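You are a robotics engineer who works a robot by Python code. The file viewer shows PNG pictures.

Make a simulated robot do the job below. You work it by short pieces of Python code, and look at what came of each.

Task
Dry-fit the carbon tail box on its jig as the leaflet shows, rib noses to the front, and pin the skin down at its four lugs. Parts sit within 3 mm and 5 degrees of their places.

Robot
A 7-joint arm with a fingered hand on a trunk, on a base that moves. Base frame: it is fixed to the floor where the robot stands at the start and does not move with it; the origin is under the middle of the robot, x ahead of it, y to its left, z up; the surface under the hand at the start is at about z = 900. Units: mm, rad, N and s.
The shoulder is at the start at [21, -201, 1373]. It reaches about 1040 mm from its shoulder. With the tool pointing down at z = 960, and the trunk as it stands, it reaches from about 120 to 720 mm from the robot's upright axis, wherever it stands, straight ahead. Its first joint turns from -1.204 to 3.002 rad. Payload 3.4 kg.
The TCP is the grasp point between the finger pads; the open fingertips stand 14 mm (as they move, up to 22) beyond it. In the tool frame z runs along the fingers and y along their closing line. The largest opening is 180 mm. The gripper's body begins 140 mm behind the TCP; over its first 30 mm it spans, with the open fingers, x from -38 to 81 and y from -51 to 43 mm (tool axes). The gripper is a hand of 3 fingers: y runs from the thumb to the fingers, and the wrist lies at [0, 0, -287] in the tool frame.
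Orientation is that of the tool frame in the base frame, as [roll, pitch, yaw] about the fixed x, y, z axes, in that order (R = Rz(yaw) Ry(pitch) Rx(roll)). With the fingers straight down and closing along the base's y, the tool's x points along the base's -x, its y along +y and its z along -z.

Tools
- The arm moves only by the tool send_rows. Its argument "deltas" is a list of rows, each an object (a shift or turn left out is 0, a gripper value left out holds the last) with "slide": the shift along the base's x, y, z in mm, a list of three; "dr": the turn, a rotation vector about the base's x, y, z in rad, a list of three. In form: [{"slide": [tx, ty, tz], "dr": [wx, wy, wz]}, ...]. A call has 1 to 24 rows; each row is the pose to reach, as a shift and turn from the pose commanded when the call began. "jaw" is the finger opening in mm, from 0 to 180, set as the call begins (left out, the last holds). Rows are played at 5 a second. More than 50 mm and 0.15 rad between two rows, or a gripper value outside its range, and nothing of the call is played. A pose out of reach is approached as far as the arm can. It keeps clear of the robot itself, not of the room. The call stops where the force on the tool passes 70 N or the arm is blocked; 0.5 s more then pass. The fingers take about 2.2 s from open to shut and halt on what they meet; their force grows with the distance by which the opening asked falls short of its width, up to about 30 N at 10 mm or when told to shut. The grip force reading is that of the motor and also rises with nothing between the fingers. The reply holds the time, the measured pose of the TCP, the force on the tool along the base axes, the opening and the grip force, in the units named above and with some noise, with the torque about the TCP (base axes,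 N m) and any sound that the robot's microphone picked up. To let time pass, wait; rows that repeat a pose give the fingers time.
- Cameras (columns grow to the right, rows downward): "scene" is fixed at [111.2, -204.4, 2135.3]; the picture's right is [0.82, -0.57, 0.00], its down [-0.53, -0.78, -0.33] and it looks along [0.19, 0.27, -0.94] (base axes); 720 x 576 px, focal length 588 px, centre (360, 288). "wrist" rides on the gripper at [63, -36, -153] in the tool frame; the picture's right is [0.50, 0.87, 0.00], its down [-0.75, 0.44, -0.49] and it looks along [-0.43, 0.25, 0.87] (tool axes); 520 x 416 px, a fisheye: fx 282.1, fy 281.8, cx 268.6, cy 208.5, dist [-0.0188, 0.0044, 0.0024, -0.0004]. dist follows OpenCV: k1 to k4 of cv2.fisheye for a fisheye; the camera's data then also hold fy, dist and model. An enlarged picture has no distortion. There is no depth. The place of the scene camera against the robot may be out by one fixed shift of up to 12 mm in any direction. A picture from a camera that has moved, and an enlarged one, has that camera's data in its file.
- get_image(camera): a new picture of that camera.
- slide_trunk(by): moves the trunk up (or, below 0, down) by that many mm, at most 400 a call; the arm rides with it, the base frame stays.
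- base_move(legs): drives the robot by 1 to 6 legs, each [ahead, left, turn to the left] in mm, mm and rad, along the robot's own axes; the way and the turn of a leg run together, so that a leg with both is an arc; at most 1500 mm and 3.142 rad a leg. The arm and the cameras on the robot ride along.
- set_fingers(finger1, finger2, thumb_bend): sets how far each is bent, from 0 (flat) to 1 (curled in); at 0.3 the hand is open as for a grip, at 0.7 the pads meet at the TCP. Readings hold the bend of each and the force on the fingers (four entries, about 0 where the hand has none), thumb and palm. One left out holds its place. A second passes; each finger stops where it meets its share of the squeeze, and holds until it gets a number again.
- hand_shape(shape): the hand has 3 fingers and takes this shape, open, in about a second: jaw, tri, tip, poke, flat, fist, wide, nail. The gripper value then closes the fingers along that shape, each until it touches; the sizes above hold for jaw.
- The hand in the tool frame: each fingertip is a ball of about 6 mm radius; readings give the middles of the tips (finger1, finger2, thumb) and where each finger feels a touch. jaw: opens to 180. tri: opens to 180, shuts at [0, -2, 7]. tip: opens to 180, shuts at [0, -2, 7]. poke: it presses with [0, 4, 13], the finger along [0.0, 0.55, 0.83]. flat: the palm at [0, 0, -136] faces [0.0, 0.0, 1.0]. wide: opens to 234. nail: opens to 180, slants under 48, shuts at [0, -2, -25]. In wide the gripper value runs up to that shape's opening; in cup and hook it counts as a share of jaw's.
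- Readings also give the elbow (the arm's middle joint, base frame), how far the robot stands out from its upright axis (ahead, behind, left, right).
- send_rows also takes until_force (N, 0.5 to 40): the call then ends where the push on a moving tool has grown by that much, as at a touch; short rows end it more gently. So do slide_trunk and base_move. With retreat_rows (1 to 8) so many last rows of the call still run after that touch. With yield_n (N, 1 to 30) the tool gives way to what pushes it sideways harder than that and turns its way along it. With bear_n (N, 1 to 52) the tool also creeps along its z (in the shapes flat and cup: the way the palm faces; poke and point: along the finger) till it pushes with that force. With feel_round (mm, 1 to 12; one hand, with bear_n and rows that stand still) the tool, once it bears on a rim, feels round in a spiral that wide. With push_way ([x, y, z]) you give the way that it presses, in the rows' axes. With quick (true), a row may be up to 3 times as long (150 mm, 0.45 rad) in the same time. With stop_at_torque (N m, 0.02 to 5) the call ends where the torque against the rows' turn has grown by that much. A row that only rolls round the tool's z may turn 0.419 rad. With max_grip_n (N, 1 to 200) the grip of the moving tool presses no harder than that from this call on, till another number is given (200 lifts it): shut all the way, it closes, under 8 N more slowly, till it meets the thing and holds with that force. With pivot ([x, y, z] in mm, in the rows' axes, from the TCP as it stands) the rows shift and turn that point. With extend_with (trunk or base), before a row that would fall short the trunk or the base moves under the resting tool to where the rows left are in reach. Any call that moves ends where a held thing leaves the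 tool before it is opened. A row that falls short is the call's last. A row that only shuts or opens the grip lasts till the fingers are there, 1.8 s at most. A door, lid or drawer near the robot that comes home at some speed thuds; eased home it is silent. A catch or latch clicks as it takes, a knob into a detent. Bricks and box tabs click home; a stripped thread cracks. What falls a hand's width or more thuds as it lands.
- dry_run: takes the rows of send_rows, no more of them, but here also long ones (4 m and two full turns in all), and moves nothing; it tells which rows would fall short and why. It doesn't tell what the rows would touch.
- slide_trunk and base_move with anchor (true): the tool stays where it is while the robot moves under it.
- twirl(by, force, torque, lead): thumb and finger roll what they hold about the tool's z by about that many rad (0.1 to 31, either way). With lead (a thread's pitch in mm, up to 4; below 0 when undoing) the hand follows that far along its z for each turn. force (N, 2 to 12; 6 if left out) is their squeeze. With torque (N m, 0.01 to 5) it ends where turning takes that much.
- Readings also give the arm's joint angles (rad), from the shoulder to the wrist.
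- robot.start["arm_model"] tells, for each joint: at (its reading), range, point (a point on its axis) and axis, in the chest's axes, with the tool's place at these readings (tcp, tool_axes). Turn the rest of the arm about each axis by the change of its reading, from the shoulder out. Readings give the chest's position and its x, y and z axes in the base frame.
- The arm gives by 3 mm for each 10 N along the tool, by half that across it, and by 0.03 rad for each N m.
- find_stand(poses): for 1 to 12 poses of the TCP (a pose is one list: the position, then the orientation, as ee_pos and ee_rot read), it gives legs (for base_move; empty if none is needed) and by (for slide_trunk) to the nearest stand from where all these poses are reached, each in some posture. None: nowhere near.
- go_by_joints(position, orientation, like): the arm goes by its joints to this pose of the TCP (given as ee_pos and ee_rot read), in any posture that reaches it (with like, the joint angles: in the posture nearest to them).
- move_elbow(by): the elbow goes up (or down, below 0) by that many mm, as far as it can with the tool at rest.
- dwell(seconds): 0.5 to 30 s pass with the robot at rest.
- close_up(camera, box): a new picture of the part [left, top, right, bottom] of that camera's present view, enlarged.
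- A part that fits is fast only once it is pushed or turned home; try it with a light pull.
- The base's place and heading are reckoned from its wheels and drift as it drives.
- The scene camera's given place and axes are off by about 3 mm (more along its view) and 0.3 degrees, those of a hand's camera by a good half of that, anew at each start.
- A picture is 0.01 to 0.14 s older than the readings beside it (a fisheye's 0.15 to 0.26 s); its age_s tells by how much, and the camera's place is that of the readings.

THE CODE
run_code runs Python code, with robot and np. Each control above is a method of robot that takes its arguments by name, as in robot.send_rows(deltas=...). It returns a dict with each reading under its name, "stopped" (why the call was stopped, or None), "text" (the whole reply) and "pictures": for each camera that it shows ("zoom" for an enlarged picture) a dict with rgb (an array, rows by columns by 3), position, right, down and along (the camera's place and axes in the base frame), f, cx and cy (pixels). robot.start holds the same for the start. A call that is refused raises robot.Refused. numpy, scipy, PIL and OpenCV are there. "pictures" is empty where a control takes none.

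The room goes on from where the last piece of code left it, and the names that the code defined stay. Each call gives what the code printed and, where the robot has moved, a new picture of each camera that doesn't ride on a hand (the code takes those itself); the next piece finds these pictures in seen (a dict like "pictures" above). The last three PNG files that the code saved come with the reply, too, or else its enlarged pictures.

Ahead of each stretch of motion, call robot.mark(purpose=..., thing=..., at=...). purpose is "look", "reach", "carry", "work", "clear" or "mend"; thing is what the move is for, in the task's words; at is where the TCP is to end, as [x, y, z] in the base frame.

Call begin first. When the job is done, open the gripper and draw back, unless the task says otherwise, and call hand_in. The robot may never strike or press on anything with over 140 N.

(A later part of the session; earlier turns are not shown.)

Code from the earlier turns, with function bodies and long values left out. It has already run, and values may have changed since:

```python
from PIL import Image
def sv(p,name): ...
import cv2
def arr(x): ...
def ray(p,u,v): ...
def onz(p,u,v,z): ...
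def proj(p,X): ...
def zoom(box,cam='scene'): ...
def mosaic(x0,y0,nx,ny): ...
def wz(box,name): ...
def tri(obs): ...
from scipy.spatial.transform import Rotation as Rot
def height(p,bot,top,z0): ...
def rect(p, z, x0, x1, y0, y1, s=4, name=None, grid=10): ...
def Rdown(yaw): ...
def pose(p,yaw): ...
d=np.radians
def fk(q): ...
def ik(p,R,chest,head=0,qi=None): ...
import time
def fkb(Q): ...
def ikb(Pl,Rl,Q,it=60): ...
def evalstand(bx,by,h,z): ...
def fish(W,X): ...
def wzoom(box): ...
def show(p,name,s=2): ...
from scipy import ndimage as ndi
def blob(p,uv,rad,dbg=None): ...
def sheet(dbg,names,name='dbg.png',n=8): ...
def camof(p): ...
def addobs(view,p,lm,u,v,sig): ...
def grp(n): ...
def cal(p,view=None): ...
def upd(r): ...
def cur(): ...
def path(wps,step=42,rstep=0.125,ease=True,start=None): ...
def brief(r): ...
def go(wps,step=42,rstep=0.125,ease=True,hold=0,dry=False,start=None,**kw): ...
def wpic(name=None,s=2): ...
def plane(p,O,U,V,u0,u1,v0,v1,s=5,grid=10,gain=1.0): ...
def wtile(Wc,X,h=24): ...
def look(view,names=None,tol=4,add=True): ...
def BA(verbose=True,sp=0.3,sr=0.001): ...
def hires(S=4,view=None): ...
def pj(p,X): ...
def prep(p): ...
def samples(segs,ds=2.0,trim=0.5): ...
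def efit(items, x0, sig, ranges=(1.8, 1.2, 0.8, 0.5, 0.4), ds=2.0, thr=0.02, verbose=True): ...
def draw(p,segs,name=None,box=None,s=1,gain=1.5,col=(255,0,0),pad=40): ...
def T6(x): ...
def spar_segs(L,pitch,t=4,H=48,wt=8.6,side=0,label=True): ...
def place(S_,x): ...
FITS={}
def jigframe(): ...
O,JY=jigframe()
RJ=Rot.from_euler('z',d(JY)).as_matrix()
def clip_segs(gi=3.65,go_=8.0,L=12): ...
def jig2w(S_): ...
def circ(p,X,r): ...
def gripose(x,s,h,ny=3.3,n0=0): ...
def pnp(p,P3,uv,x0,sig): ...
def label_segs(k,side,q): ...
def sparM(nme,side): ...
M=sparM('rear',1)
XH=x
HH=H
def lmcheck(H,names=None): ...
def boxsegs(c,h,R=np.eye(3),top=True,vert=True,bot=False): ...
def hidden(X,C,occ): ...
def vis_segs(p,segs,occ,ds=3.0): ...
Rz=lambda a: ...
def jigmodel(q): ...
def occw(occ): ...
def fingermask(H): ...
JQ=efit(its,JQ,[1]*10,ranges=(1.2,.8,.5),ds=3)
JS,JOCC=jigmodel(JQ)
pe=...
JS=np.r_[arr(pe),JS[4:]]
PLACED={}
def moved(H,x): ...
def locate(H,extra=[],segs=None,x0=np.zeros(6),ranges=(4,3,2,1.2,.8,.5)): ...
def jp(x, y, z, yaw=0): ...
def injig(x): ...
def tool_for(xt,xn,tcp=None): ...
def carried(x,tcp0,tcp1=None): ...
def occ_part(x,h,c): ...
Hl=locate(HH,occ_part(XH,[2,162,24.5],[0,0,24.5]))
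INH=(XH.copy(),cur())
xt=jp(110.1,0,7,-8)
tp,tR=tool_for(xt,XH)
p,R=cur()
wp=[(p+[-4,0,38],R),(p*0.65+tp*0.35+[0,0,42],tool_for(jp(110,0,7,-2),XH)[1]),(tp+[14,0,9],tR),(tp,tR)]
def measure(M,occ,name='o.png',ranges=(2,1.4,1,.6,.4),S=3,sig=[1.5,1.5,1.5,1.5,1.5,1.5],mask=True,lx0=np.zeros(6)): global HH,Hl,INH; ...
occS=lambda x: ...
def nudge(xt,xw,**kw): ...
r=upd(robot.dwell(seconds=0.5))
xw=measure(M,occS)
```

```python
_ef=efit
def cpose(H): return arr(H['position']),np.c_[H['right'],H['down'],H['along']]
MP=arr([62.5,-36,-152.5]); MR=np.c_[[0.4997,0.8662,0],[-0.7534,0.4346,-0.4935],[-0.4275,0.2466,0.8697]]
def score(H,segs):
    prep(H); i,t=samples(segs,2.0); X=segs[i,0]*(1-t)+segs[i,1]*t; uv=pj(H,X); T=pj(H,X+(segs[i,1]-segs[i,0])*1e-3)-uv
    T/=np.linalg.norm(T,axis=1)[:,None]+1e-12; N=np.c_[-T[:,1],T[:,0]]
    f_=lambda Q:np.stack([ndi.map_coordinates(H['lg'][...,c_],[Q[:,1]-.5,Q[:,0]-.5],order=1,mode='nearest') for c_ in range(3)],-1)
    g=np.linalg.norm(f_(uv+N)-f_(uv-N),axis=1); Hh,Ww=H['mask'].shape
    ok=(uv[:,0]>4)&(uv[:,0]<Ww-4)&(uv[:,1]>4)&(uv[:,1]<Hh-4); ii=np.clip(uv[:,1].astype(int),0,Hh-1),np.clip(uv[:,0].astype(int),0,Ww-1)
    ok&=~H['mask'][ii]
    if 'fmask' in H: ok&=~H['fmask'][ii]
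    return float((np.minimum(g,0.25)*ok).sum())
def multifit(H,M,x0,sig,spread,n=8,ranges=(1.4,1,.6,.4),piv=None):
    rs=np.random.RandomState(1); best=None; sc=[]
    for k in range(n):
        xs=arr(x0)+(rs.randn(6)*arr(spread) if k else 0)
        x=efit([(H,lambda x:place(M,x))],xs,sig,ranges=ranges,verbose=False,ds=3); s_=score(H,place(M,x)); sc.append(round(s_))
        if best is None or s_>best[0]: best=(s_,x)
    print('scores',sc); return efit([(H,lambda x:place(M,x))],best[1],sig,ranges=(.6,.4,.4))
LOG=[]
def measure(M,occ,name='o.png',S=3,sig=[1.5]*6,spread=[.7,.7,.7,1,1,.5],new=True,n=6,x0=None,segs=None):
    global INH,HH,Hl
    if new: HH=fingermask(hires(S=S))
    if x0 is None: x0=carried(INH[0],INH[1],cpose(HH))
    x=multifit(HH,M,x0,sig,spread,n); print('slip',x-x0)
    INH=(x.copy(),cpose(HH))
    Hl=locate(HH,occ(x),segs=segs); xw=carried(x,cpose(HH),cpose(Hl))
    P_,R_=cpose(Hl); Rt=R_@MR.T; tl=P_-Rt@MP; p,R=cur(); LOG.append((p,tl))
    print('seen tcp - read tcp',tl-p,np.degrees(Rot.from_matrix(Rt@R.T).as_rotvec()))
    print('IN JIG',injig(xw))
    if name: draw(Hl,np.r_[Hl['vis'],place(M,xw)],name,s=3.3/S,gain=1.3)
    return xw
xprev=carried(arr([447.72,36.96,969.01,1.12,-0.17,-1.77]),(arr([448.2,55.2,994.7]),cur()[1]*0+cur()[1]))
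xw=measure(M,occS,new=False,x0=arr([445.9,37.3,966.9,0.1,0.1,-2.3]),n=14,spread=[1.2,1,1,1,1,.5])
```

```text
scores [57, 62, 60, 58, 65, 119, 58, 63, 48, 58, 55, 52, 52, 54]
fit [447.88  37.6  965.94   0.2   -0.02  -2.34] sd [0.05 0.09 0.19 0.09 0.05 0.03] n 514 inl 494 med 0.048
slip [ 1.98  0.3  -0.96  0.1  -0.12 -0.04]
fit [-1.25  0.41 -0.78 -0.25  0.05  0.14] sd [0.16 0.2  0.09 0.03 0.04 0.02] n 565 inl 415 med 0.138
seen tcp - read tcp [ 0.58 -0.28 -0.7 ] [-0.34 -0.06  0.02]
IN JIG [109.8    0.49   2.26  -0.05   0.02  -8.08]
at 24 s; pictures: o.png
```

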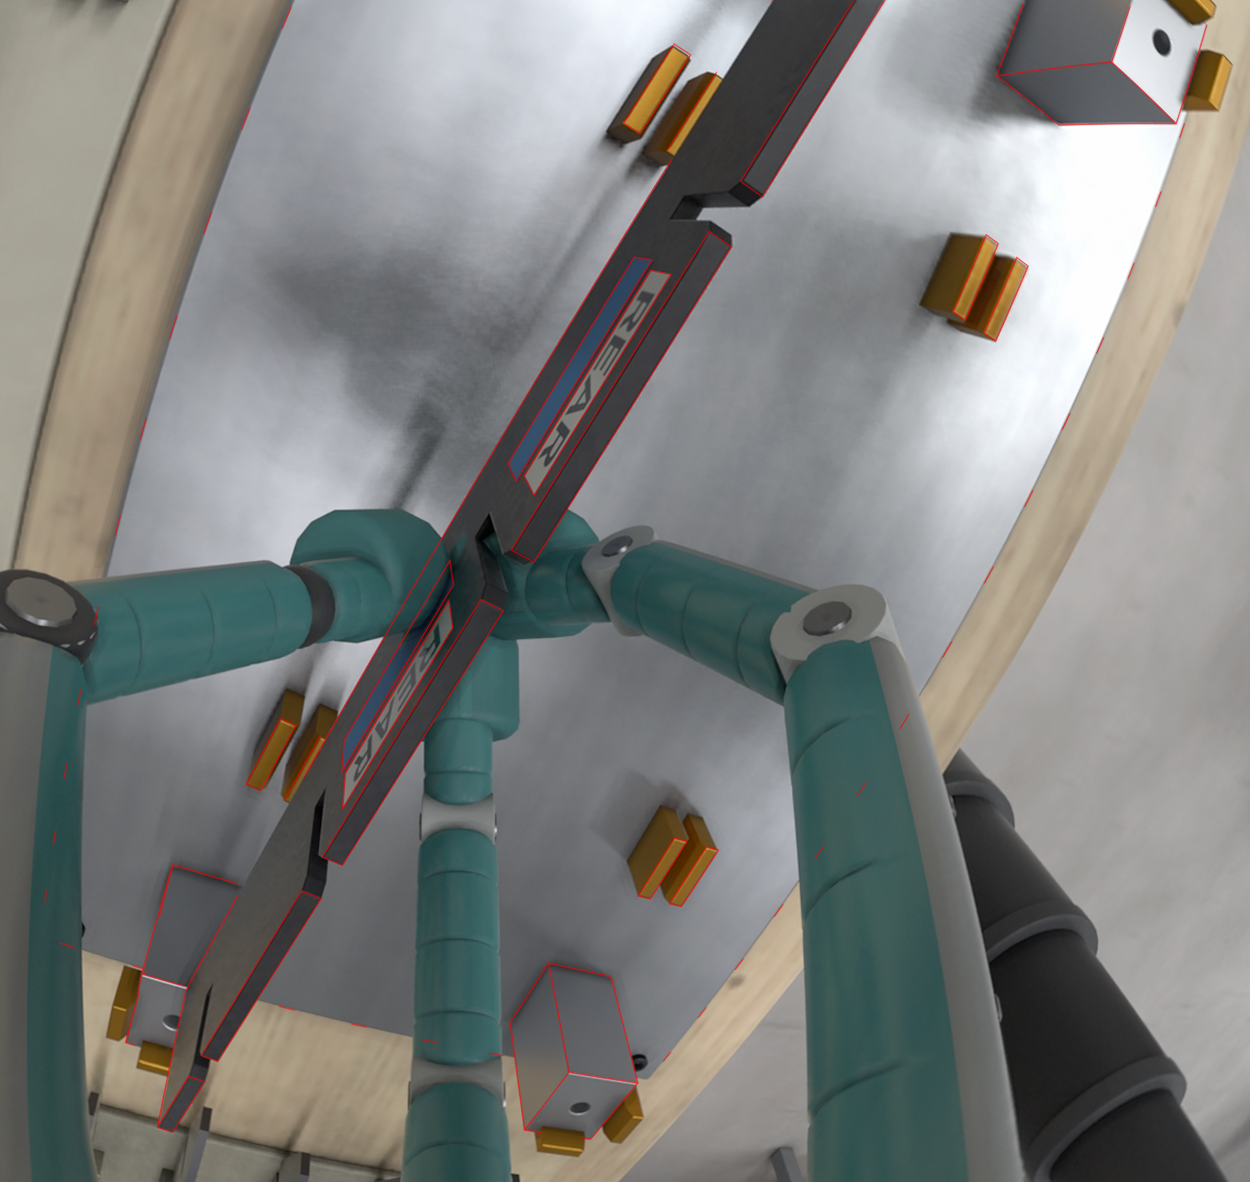

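```python
def crops(H,segs,pts,h=55,s=4,name='o.png',n=4,gain=1.2):
    ims=[]
    for X in pts:
        u,v=pj(H,X); Hh,Ww=H['rgb'].shape[:2]; u=int(np.clip(u,h,Ww-h)); v=int(np.clip(v,h,Hh-h))
        ims.append(draw(H,segs,box=[u-h,v-h,u+h,v+h],s=s,gain=gain))
    while len(ims)%n: ims.append(ims[0]*0)
    Image.fromarray(np.vstack([np.hstack(ims[i:i+n]) for i in range(0,len(ims),n)])).save(name)
crops(Hl,np.r_[Hl['vis'],place(M,xw)],[jig2w(arr(q)) for q in [(0,-97,-35),(96,-97,-35),(0,97,-35),(124,97,-35),(0,-165,0),(0,-161,-50),(0,170,-10),(135,165,-5)]])
lmcheck(Hl)
```

```text
sFR [-9.69 -6.33] 1.2
sFL [-0.93 -0.67] 0.94
hFR [-0.06  0.09] 0.87
hRL [-1.14 -0.29] 1.08
hFL [0.05 0.1 ] 0.88
sP1 [-0.99 -0.3 ] 1.1
k7 [-1.54 -1.33] 0.97
k8 [-2.1 -2. ] 0.96
k9 [-2.38 -2.12] 0.96
k10 [-1.29 -0.49] 0.95
k15 [ 0.59 -0.14] 0.94
at 24 s; pictures: o.png
```

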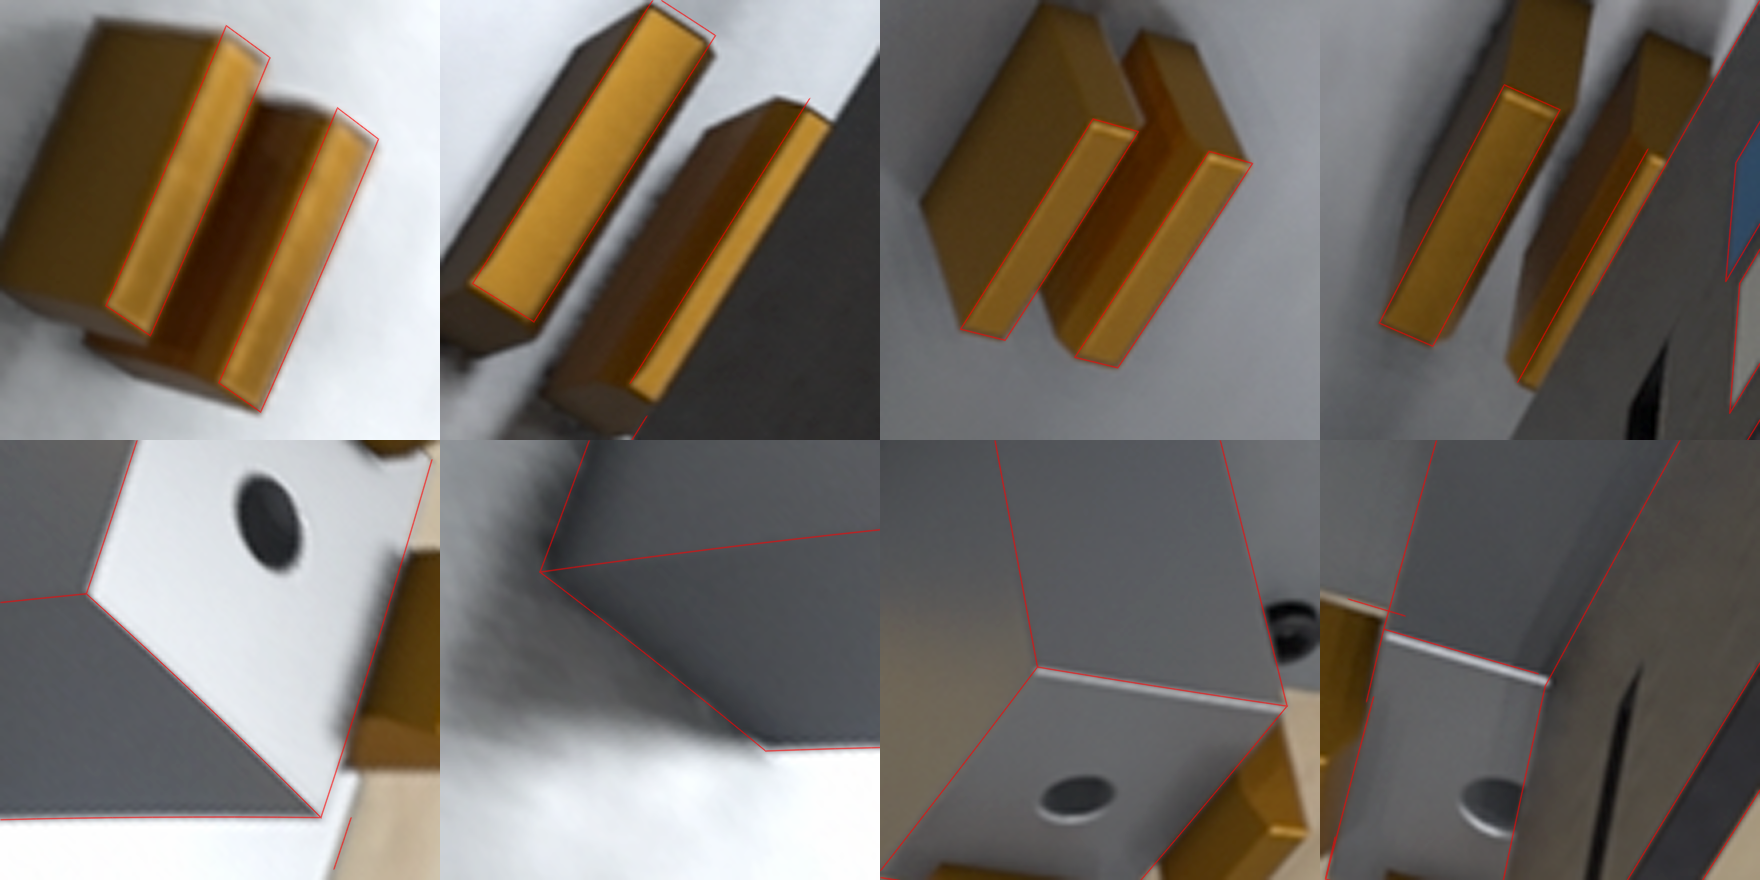

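```python
r=nudge(jp(110.1,0.15,-9,-8),xw,step=5,until_force=3)
r=upd(robot.dwell(seconds=0.5)); brief(r)
xw=measure(M,occS)
```

```text
delta [  0.3   -0.33 -11.25]
t 25.1 pos [447.5  55.9 980.5] yaw 86.83 z-axis*1e3 [-29.66 -37.42] F [-0.7, 0.6, -0.9] M [0.02, 0.01, -0.01] open 2.8 grip 30.2 stopped None
    finger forces: [0.1, 0.0, 0.0, 0.0, 29.6, 0.0]
    fingertips: [[4.0, 5.0, 5.5], [-3.3, 5.1, 5.9], [-0.5, -6.3, 6.7]]
    touch: [-, -, [0.4, -2.9, 5.7]]
    joint angles: [-1.037, 0.572, 1.281, 2.051, -1.976, 1.829, 0.731]
    joints allow a turn about the tool's z of: [2.269, -3.665]
t 25.6 pos [447.4  55.9 980.2] yaw 86.95 z-axis*1e3 [-29.59 -37.48] F [-0.1, -0.4, -1.3] M [0.02, 0.0, -0.02] open 2.8 grip 30.1 stopped None
    mean force: [0.05, 0.37, -1.29]
    finger forces: [0.0, 0.0, 0.0, 0.0, 29.7, 0.1]
    fingertips: [[4.0, 5.0, 5.5], [-3.3, 5.1, 5.9], [-0.5, -6.3, 6.7]]
    touch: [-, -, [0.3, -3.1, 6.4]]
    joint angles: [-1.037, 0.571, 1.281, 2.051, -1.976, 1.827, 0.731]
scores [117, 52, 53, 117, 117, 117]
fit [446.88  37.16 953.81   0.1   -0.1   -2.26] sd [0.05 0.09 0.2  0.09 0.05 0.03] n 514 inl 496 med 0.048
slip [ 0.01  0.01  0.    0.03 -0.    0.01]
fit [ 0.24  0.43 -0.75 -0.06  0.07  0.04] sd [0.13 0.17 0.08 0.03 0.03 0.02] n 548 inl 405 med 0.105
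seen tcp - read tcp [ 0.35 -0.01 -0.55] [-0.29 -0.11 -0.01]
IN JIG [110.31   0.65  -9.71   0.04  -0.03  -8.1 ]
at 26 s; pictures: scene, o.png
```

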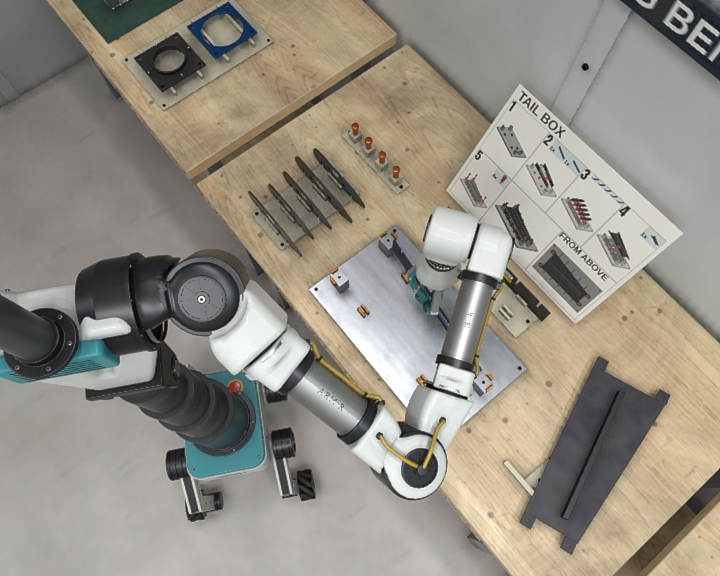

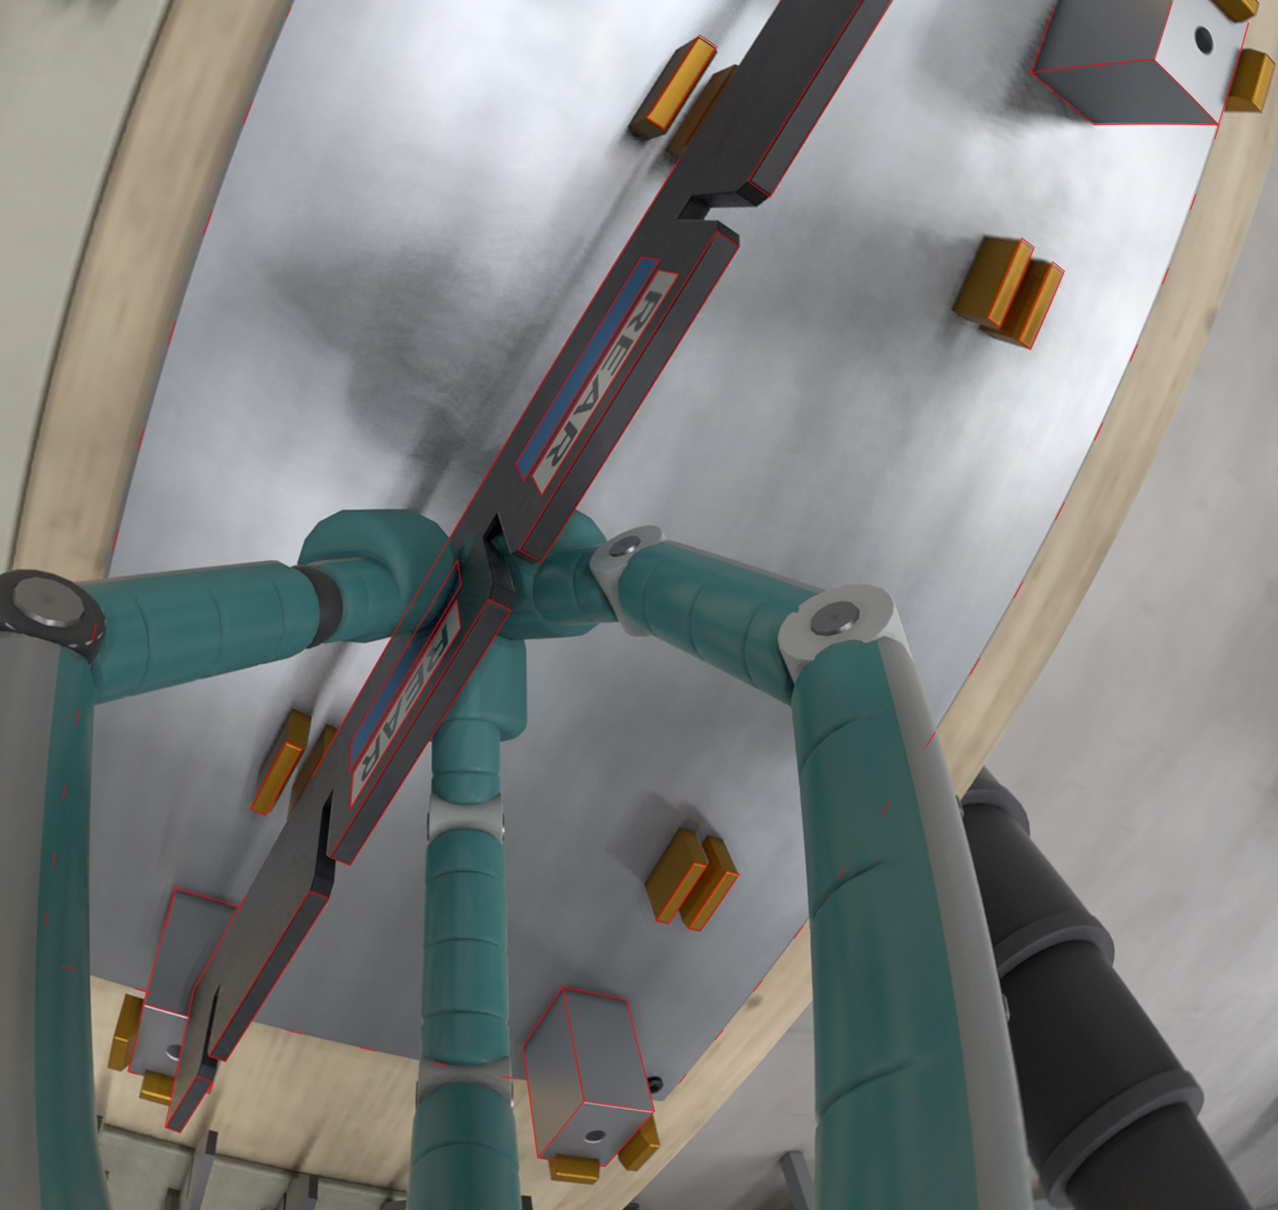

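```python
r=nudge(jp(110.05,0.25,-52.5,-8),xw,step=4,until_force=5)
r=upd(robot.dwell(seconds=0.5)); brief(r)
xw=measure(M,occS,n=3)
```

```text
delta [ -0.23  -0.41 -42.8 ]
t 29.1 pos [447.7  55.5 940. ] yaw 86.83 z-axis*1e3 [-29.66 -37.42] F [-0.1, -0.3, 0.6] M [0.01, 0.03, 0.02] open 3.0 grip 30.5 stopped stopped in row 13: the force on the tool changed by as much as was asked; the commanded pose now lies on the row's line, as far along as the tool got
    finger forces: [0.0, 0.1, 0.0, 0.0, 30.2, 0.0]
    fingertips: [[4.0, 5.0, 5.5], [-3.3, 5.1, 5.9], [-0.1, -5.5, 6.1]]
    touch: [-, -, [-0.3, -2.4, 6.4]]
    joint angles: [-1.018, 0.546, 1.19, 2.012, -2.039, 1.749, 0.707]
    joints allow a turn about the tool's z of: [2.443, -3.665]
    stopped in row 13: the force on the tool changed by as much as was asked; the commanded pose now lies on the row's line, as far along as the tool got
t 29.6 pos [447.6  56.  940.1] yaw 86.95 z-axis*1e3 [-29.59 -37.48] F [0.4, -1.7, 0.6] M [0.02, 0.04, -0.01] open 3.0 grip 30.0 stopped None
    mean force: [-0.22, -0.59, 1.1]
    finger forces: [0.1, 0.0, 0.0, 0.0, 30.3, 0.1]
    fingertips: [[4.0, 5.0, 5.5], [-3.3, 5.1, 5.9], [-0.4, -6.4, 6.1]]
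    touch: [-, -, [0.3, -3.1, 5.8]]
    joint angles: [-1.018, 0.548, 1.189, 2.014, -2.039, 1.749, 0.709]
scores [106, 56, 53]
fit [446.77  37.11 914.5    0.06  -0.07  -2.23] sd [0.05 0.1  0.2  0.09 0.06 0.03] n 518 inl 446 med 0.056
slip [-0.19 -0.13  0.36 -0.14 -0.06  0.13]
fit [ 0.31  0.38 -0.85 -0.21 -0.    0.16] sd [0.11 0.16 0.09 0.03 0.03 0.02] n 505 inl 379 med 0.127
seen tcp - read tcp [ 0.46 -0.56 -0.37] [-0.32 -0.09  0.  ]
IN JIG [110.36   0.03 -49.26  -0.14  -0.08  -7.95]
at 30 s; pictures: scene, o.png
```

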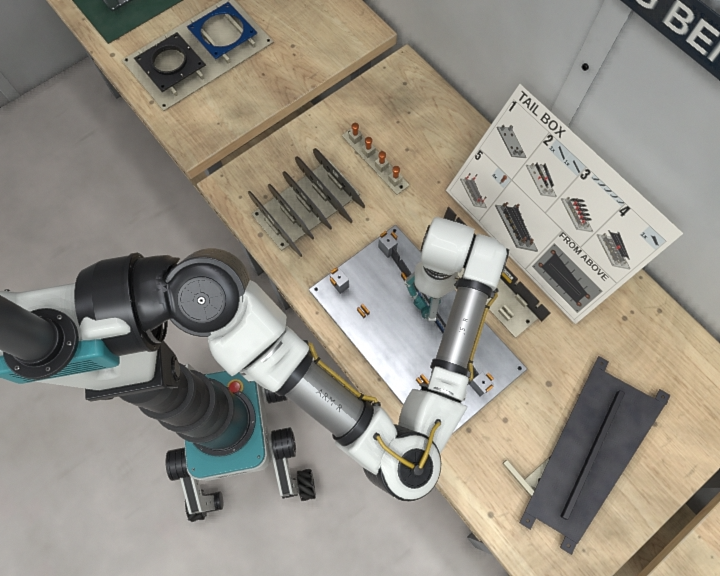

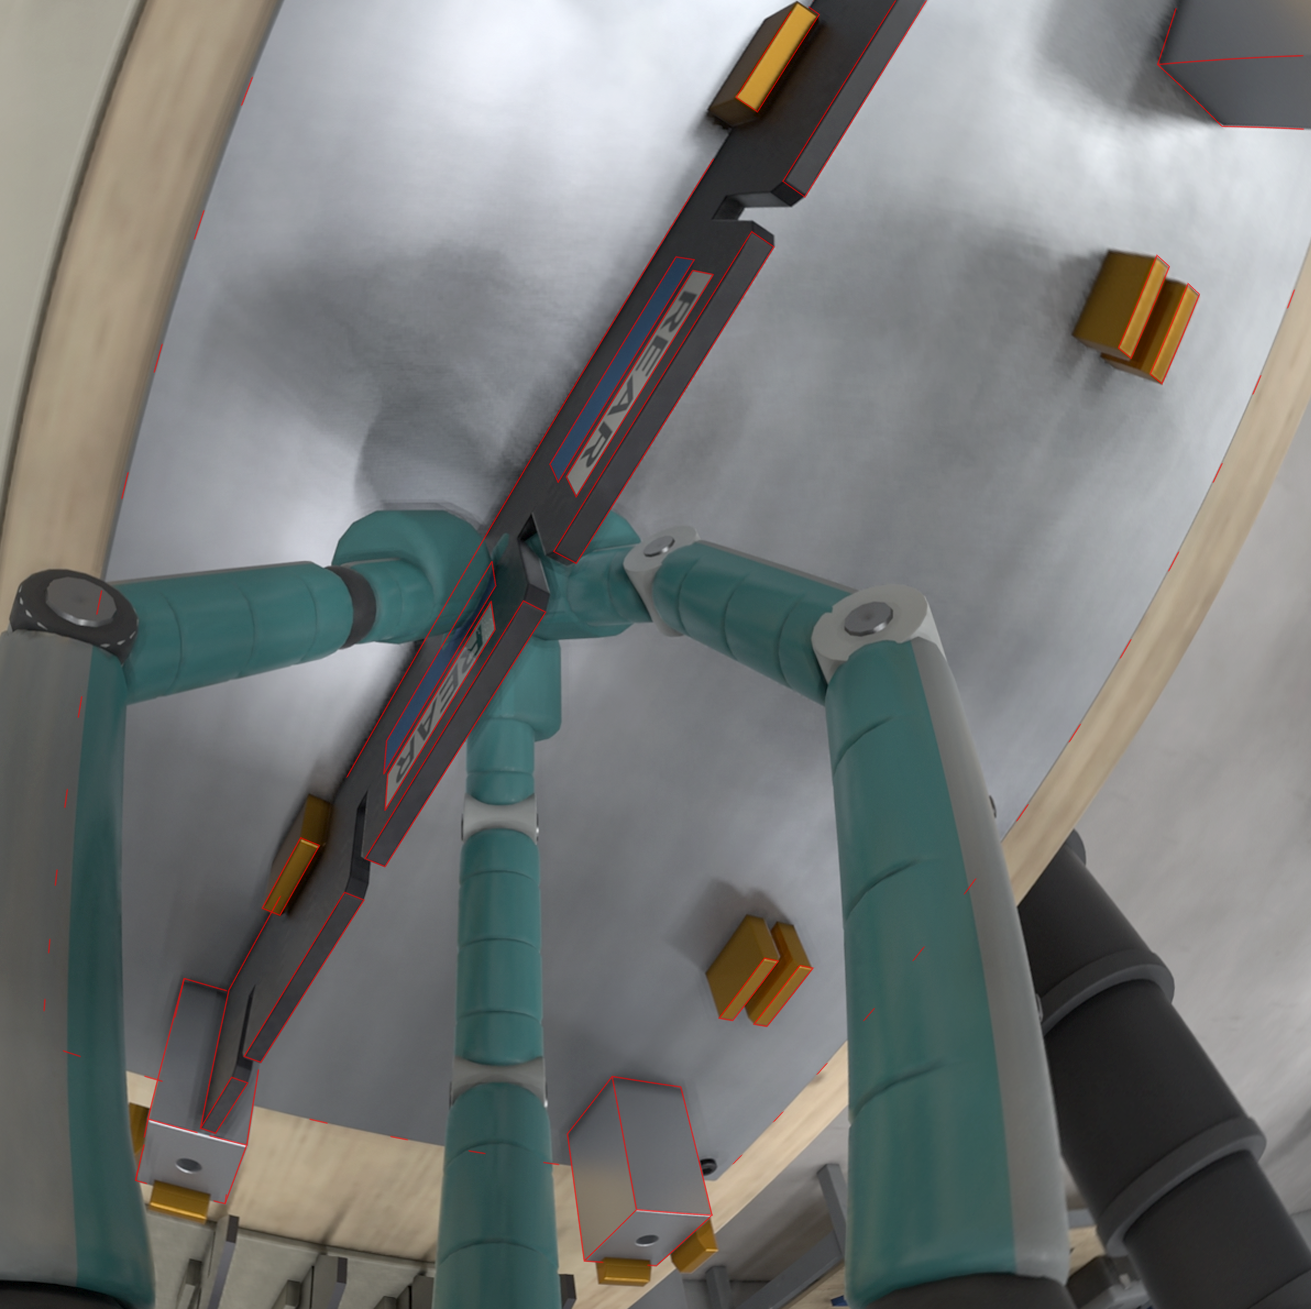

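```python
PLACED['rear']=(place(M,xw),occS(xw)); XREAR=xw.copy()
def release_go(wps,jaw,wait=2,**kw):
    rows=[{}]*wait+path(wps,**kw); r=upd(robot.send_rows(deltas=rows,jaw=jaw)); brief(r); return r
def settle(): 
    r=upd(robot.dwell(seconds=0.5)); brief(r); return r
p,R=cur(); gp,gR=gripose(FITS['front'],2,23,ny=1.5)
robot.mark(purpose='clear',thing='rear spar',at=(p+[0,0,55]).round(1).tolist())
release_go([(p+[0,0,50],R)],26,step=22)
robot.mark(purpose='reach',thing='front spar',at=gp.round(1).tolist())
p,R=cur(); r=go([(p*.75+gp*.25+[0,0,26],gR),(p*.2+gp*.8+[0,0,62],gR),(gp+[0,0,58],gR)]); settle()
H=fingermask(hires(S=3)); Hl=locate(H); print(Hl['dx'])
MF=sparM('front',1); MF0=spar_segs(*FITS['front'][6:8],4,49,9.2,0)
xf=multifit(Hl,MF0,FITS['front'][:6]+[-.5,0,0,0,4,0],[.6,2,.5,.2,4,.5],[.3,.5,.2,.1,2.5,.2],n=8)
draw(Hl,np.r_[place(MF,xf),PLACED['rear'][0]],'o.png',s=1.1);
```

```text
t 32.1 pos [447.   55.2 989.7] yaw 86.95 z-axis*1e3 [-29.59 -37.48] F [-0.1, 0.0, 0.1] M [0.03, 0.0, -0.01] open 26.1 grip 0.0 stopped None
    finger forces: [0.1, 0.0, 0.0, 0.0, 0.1, 0.0]
    fingertips: [[15.8, 10.1, 6.6], [-16.7, 9.6, 7.3], [-0.1, -18.8, 6.2]]
    joint angles: [-1.047, 0.578, 1.3, 2.058, -1.958, 1.84, 0.738]
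    joints allow a turn about the tool's z of: [2.269, -3.665]
t 34.7 pos [625.5  57.6 986.9] yaw 95.89 z-axis*1e3 [-2.58 -0.27] F [-0.8, -1.0, 0.4] M [0.01, 0.0, -0.05] open 26.1 grip 0.1 stopped None
    finger forces: [0.0, 0.0, 0.1, 0.0, 0.1, 0.0]
    fingertips: [[15.8, 10.1, 6.6], [-16.7, 9.6, 7.3], [-0.1, -18.8, 6.2]]
    joint angles: [-0.969, 0.911, 1.25, 1.477, -1.946, 1.7, 0.354]
    joints allow a turn about the tool's z of: [2.793, -3.316]
t 35.2 pos [625.3  57.5 986.8] yaw 95.89 z-axis*1e3 [-2.58 -0.27] F [-0.1, -0.5, -0.3] M [0.04, -0.02, 0.0] open 26.1 grip 0.0 stopped None
    mean force: [-0.09, 0.13, -0.03]
    finger forces: [0.0, 0.1, 0.0, 0.0, 0.0, 0.0]
    fingertips: [[15.8, 10.1, 6.6], [-16.7, 9.6, 7.3], [-0.1, -18.8, 6.2]]
    joint angles: [-0.969, 0.911, 1.25, 1.477, -1.946, 1.7, 0.354]
fit [ 2.41  0.2   0.48 -0.03 -0.07  0.1 ] sd [0.1  0.24 0.17 0.03 0.03 0.03] n 319 inl 246 med 0.093
[ 2.41  0.2   0.48 -0.03 -0.07  0.1 ]
scores [66, 36, 27, 66, 66, 66, 32, 66]
fit [625.14  55.36 905.05   0.     5.45   5.91] sd [0.58 0.11 0.2  0.09 0.69 0.01] n 271 inl 254 med 0.041
at 35 s; pictures: scene, o.png
```

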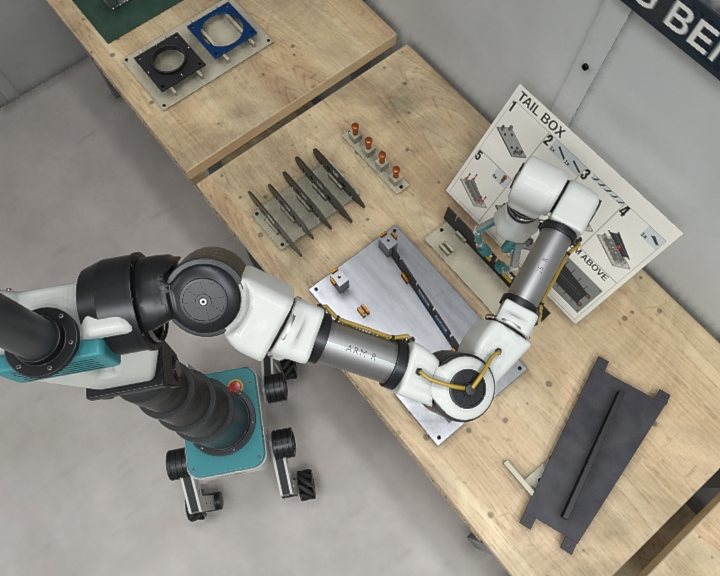

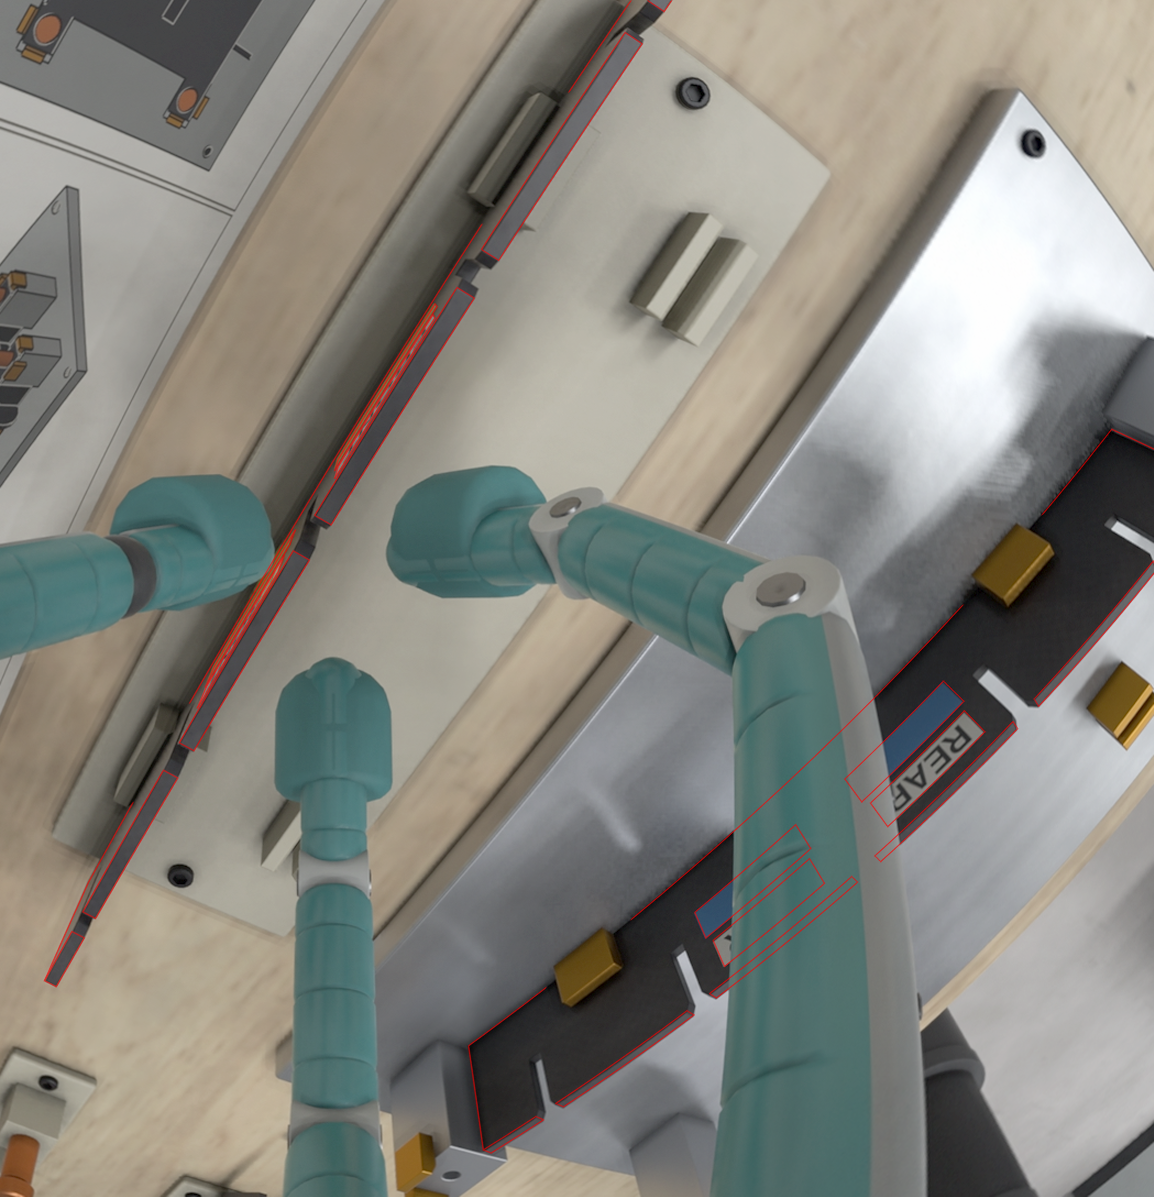

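```python
def gripose2(x,s,h,ny=1.0):
    p,R=T6(x); return p+R@[-ny,s,h],R@Rdown(d(90))
gp,gR=gripose2(xf,2,23); up=T6(xf)[1][:,2]; print(gp)
wp=[(gp+up*46,gR),(gp,gR)]
go(wp,step=14,dry=True)
robot.mark(purpose='reach',thing='front spar',at=gp.round(1).tolist())
r=go(wp,step=14,until_force=4)
if r['stopped'] is None:
    r=upd(robot.send_rows(deltas=[{}]*3,jaw=0)); brief(r)
    G0=cur()
    robot.mark(purpose='carry',thing='front spar',at=[337,27,936])
    p,R=cur(); r=go([(p+up*22,R)],step=10); settle()
    HH=fingermask(hires(S=3)); show(HH,'w.png',1)
```

```text
[626.11  57.47 928.04]
6 every row is in reach
fingertips at the last pose, as now bent (base frame): [[616.0, 41.0, 922.0], [613.0, 74.0, 922.0], [643.0, 60.0, 919.0]]
t 38.1 pos [625.8  58.3 928.5] yaw 95.87 z-axis*1e3 [-88.69 -12.15] F [0.0, 0.6, 0.0] M [0.01, 0.0, 0.0] open 26.1 grip 0.0 stopped None
    finger forces: [0.0, 0.1, 0.0, 0.0, 0.0, 0.0]
    fingertips: [[15.8, 10.1, 6.6], [-16.7, 9.6, 7.3], [-0.1, -18.8, 6.2]]
    joint angles: [-0.904, 0.955, 1.077, 1.325, -1.922, 1.632, 0.309]
    joints allow a turn about the tool's z of: [2.967, -3.316]
t 40.0 pos [626.6  56.6 927.6] yaw 95.88 z-axis*1e3 [-88.9  -10.17] F [-0.4, 0.0, -0.2] M [0.01, 0.03, -0.01] open 5.1 grip 30.1 stopped None
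    mean force: [-0.11, -0.02, 0.14]
    finger forces: [0.0, 34.6, 0.1, 0.0, 29.8, 0.0]
    fingertips: [[1.1, 3.9, 6.2], [-2.4, 4.4, 5.1], [-0.3, -6.4, 5.0]]
    touch: [-, [-1.4, 2.8, 7.3], [0.4, -2.8, 5.1]]
    joint angles: [-0.902, 0.953, 1.075, 1.323, -1.922, 1.63, 0.307]
    joints allow a turn about the tool's z of: [2.967, -3.316]
t 41.2 pos [627.9  58.6 949.1] yaw 95.88 z-axis*1e3 [-88.9  -10.17] F [-0.5, 0.3, -1.0] M [-0.02, -0.02, 0.0] open 5.4 grip 29.8 stopped None
    finger forces: [0.0, 35.3, 0.0, 0.0, 30.2, 0.1]
    fingertips: [[1.1, 3.9, 6.2], [-2.4, 4.4, 5.1], [-0.3, -6.4, 5.0]]
    touch: [-, [-0.6, 3.0, 7.9], [-0.5, -3.5, 5.0]]
    joint angles: [-0.925, 0.965, 1.126, 1.34, -1.913, 1.67, 0.316]
    joints allow a turn about the tool's z of: [2.793, -3.316]
t 41.7 pos [628.   58.5 949.1] yaw 95.88 z-axis*1e3 [-88.9  -10.17] F [0.2, 0.0, -0.2] M [0.0, 0.02, 0.02] open 5.4 grip 30.0 stopped None
    mean force: [0.14, -0.04, -0.95]
    finger forces: [0.0, 35.5, 0.0, 0.1, 30.2, 0.0]
    fingertips: [[1.1, 3.9, 6.2], [-2.4, 4.4, 5.1], [-0.3, -6.4, 5.0]]
    touch: [-, [-0.5, 3.2, 6.6], [0.3, -3.6, 4.8]]
    joint angles: [-0.925, 0.965, 1.126, 1.34, -1.913, 1.672, 0.316]
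at 42 s; pictures: scene, w.png
```

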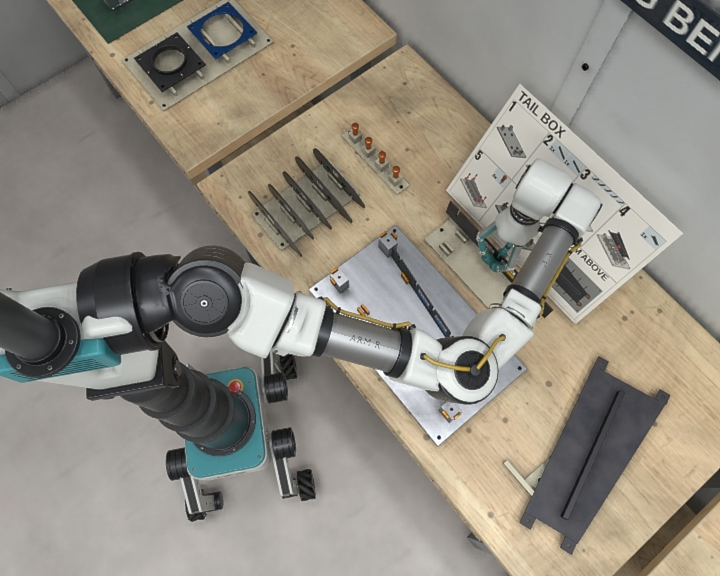

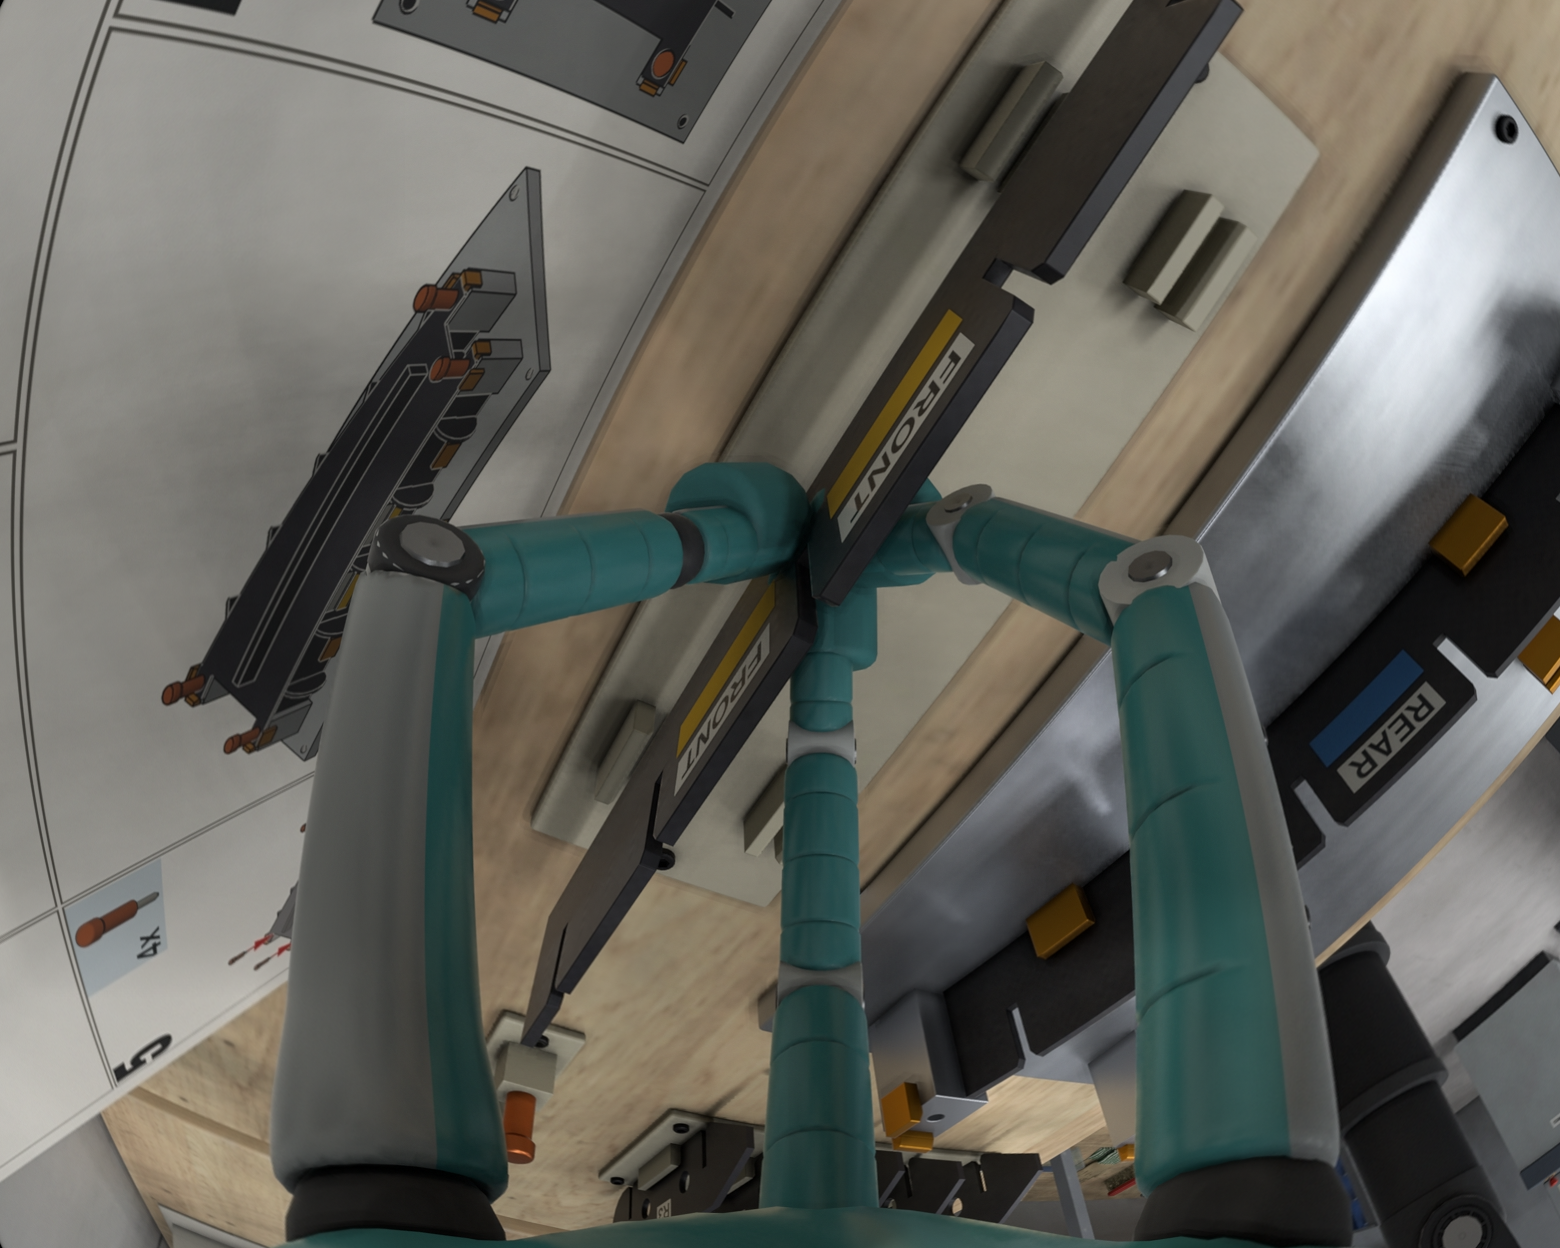

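```python
from scipy.optimize import differential_evolution
def gsearch(H,M,x0,bounds,piv=(0,0,0),seed=0,sigma=1.3,pop=25,it=70,ds=4.0,cap=0.07):
    prep(H); lg=cv2.GaussianBlur(H['lg'],(0,0),sigma*H['f']/846); gx=cv2.Sobel(lg,cv2.CV_32F,1,0)/8; gy=cv2.Sobel(lg,cv2.CV_32F,0,1)/8
    bad=H['mask']|H.get('fmask',False); Txx=(gx*gx).sum(2)*~bad; Tyy=(gy*gy).sum(2)*~bad; Txy=(gx*gy).sum(2)*~bad
    i,t=samples(M,ds); P_=M[i,0]*(1-t)+M[i,1]*t-arr(piv); D=(M[i,1]-M[i,0]); D/=np.linalg.norm(D,axis=1)[:,None]
    p0,R0=T6(x0); c0=p0+R0@arr(piv); Hh,Ww=bad.shape
    def sc(Z):
        Z=Z.T.reshape(-1,6); R=R0@Rot.from_rotvec(np.radians(Z[:,3:])).as_matrix(); c_=c0+Z[:,:3]@R0.T
        X=np.einsum('nij,mj->nmi',R,P_)+c_[:,None]; uv=pj(H,X); T=pj(H,X+0.1*np.einsum('nij,mj->nmi',R,D))-uv; T/=np.linalg.norm(T,axis=2,keepdims=True)+1e-12
        u=uv[...,0].astype(int); v=uv[...,1].astype(int); ok=(u>1)&(u<Ww-2)&(v>1)&(v<Hh-2); u=np.clip(u,0,Ww-1); v=np.clip(v,0,Hh-1)
        g=np.sqrt(np.maximum(Txx[v,u]*T[...,1]**2+Tyy[v,u]*T[...,0]**2-2*Txy[v,u]*T[...,0]*T[...,1],0))
        return -(np.tanh(g/cap)*ok).sum(1)
    s=differential_evolution(sc,[(-b,b) for b in bounds],popsize=pop,maxiter=it,tol=1e-4,seed=seed,vectorized=True,updating='deferred',polish=False,x0=np.zeros(6),recombination=0.9)
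    R=R0@Rot.from_rotvec(np.radians(s.x[3:])).as_matrix(); c_=c0+R0@s.x[:3]
    return np.r_[c_-R@arr(piv),np.degrees(Rot.from_matrix(R).as_euler('xyz'))],-s.fun
def gfit(H,M,x0,bounds,piv,n=4,sig=[1.5]*6):
    out=[]
    for k in range(n):
        x,s_=gsearch(H,M,x0,bounds,piv,seed=k); x=efit([(H,lambda x:place(M,x))],x,sig,ranges=(.8,.5),verbose=False,ds=3); out.append((score(H,place(M,x)),x))
    print('scores',[round(o[0]) for o in out]); x=max(out,key=lambda o:o[0])[1]
    return efit([(H,lambda x:place(M,x))],x,sig,ranges=(.6,.4,.4))
t0=time.time(); M=MF
x=gfit(HH,M,carried(xf,G0),[4,4,4,3,7,3],(0,0,16)); print(time.time()-t0)
draw(HH,place(M,x),'o.png',s=1.1); INH=(x.copy(),cpose(HH))
Hl=locate(HH,occS(x)); xw=carried(x,cpose(HH),cpose(Hl)); print(xw)
```

```text
scores [134, 135, 134, 134]
fit [627.53  54.85 927.99   0.09   2.88   5.43] sd [0.08 0.09 0.23 0.09 0.05 0.03] n 564 inl 545 med 0.039
16.21031379699707
fit [ 0.28  2.41 -0.59 -0.13  0.09 -0.02] sd [0.11 0.29 0.15 0.03 0.02 0.03] n 250 inl 186 med 0.11
[627.57  56.88 927.36  -0.03   2.98   5.4 ]
at 42 s; pictures: o.png
```

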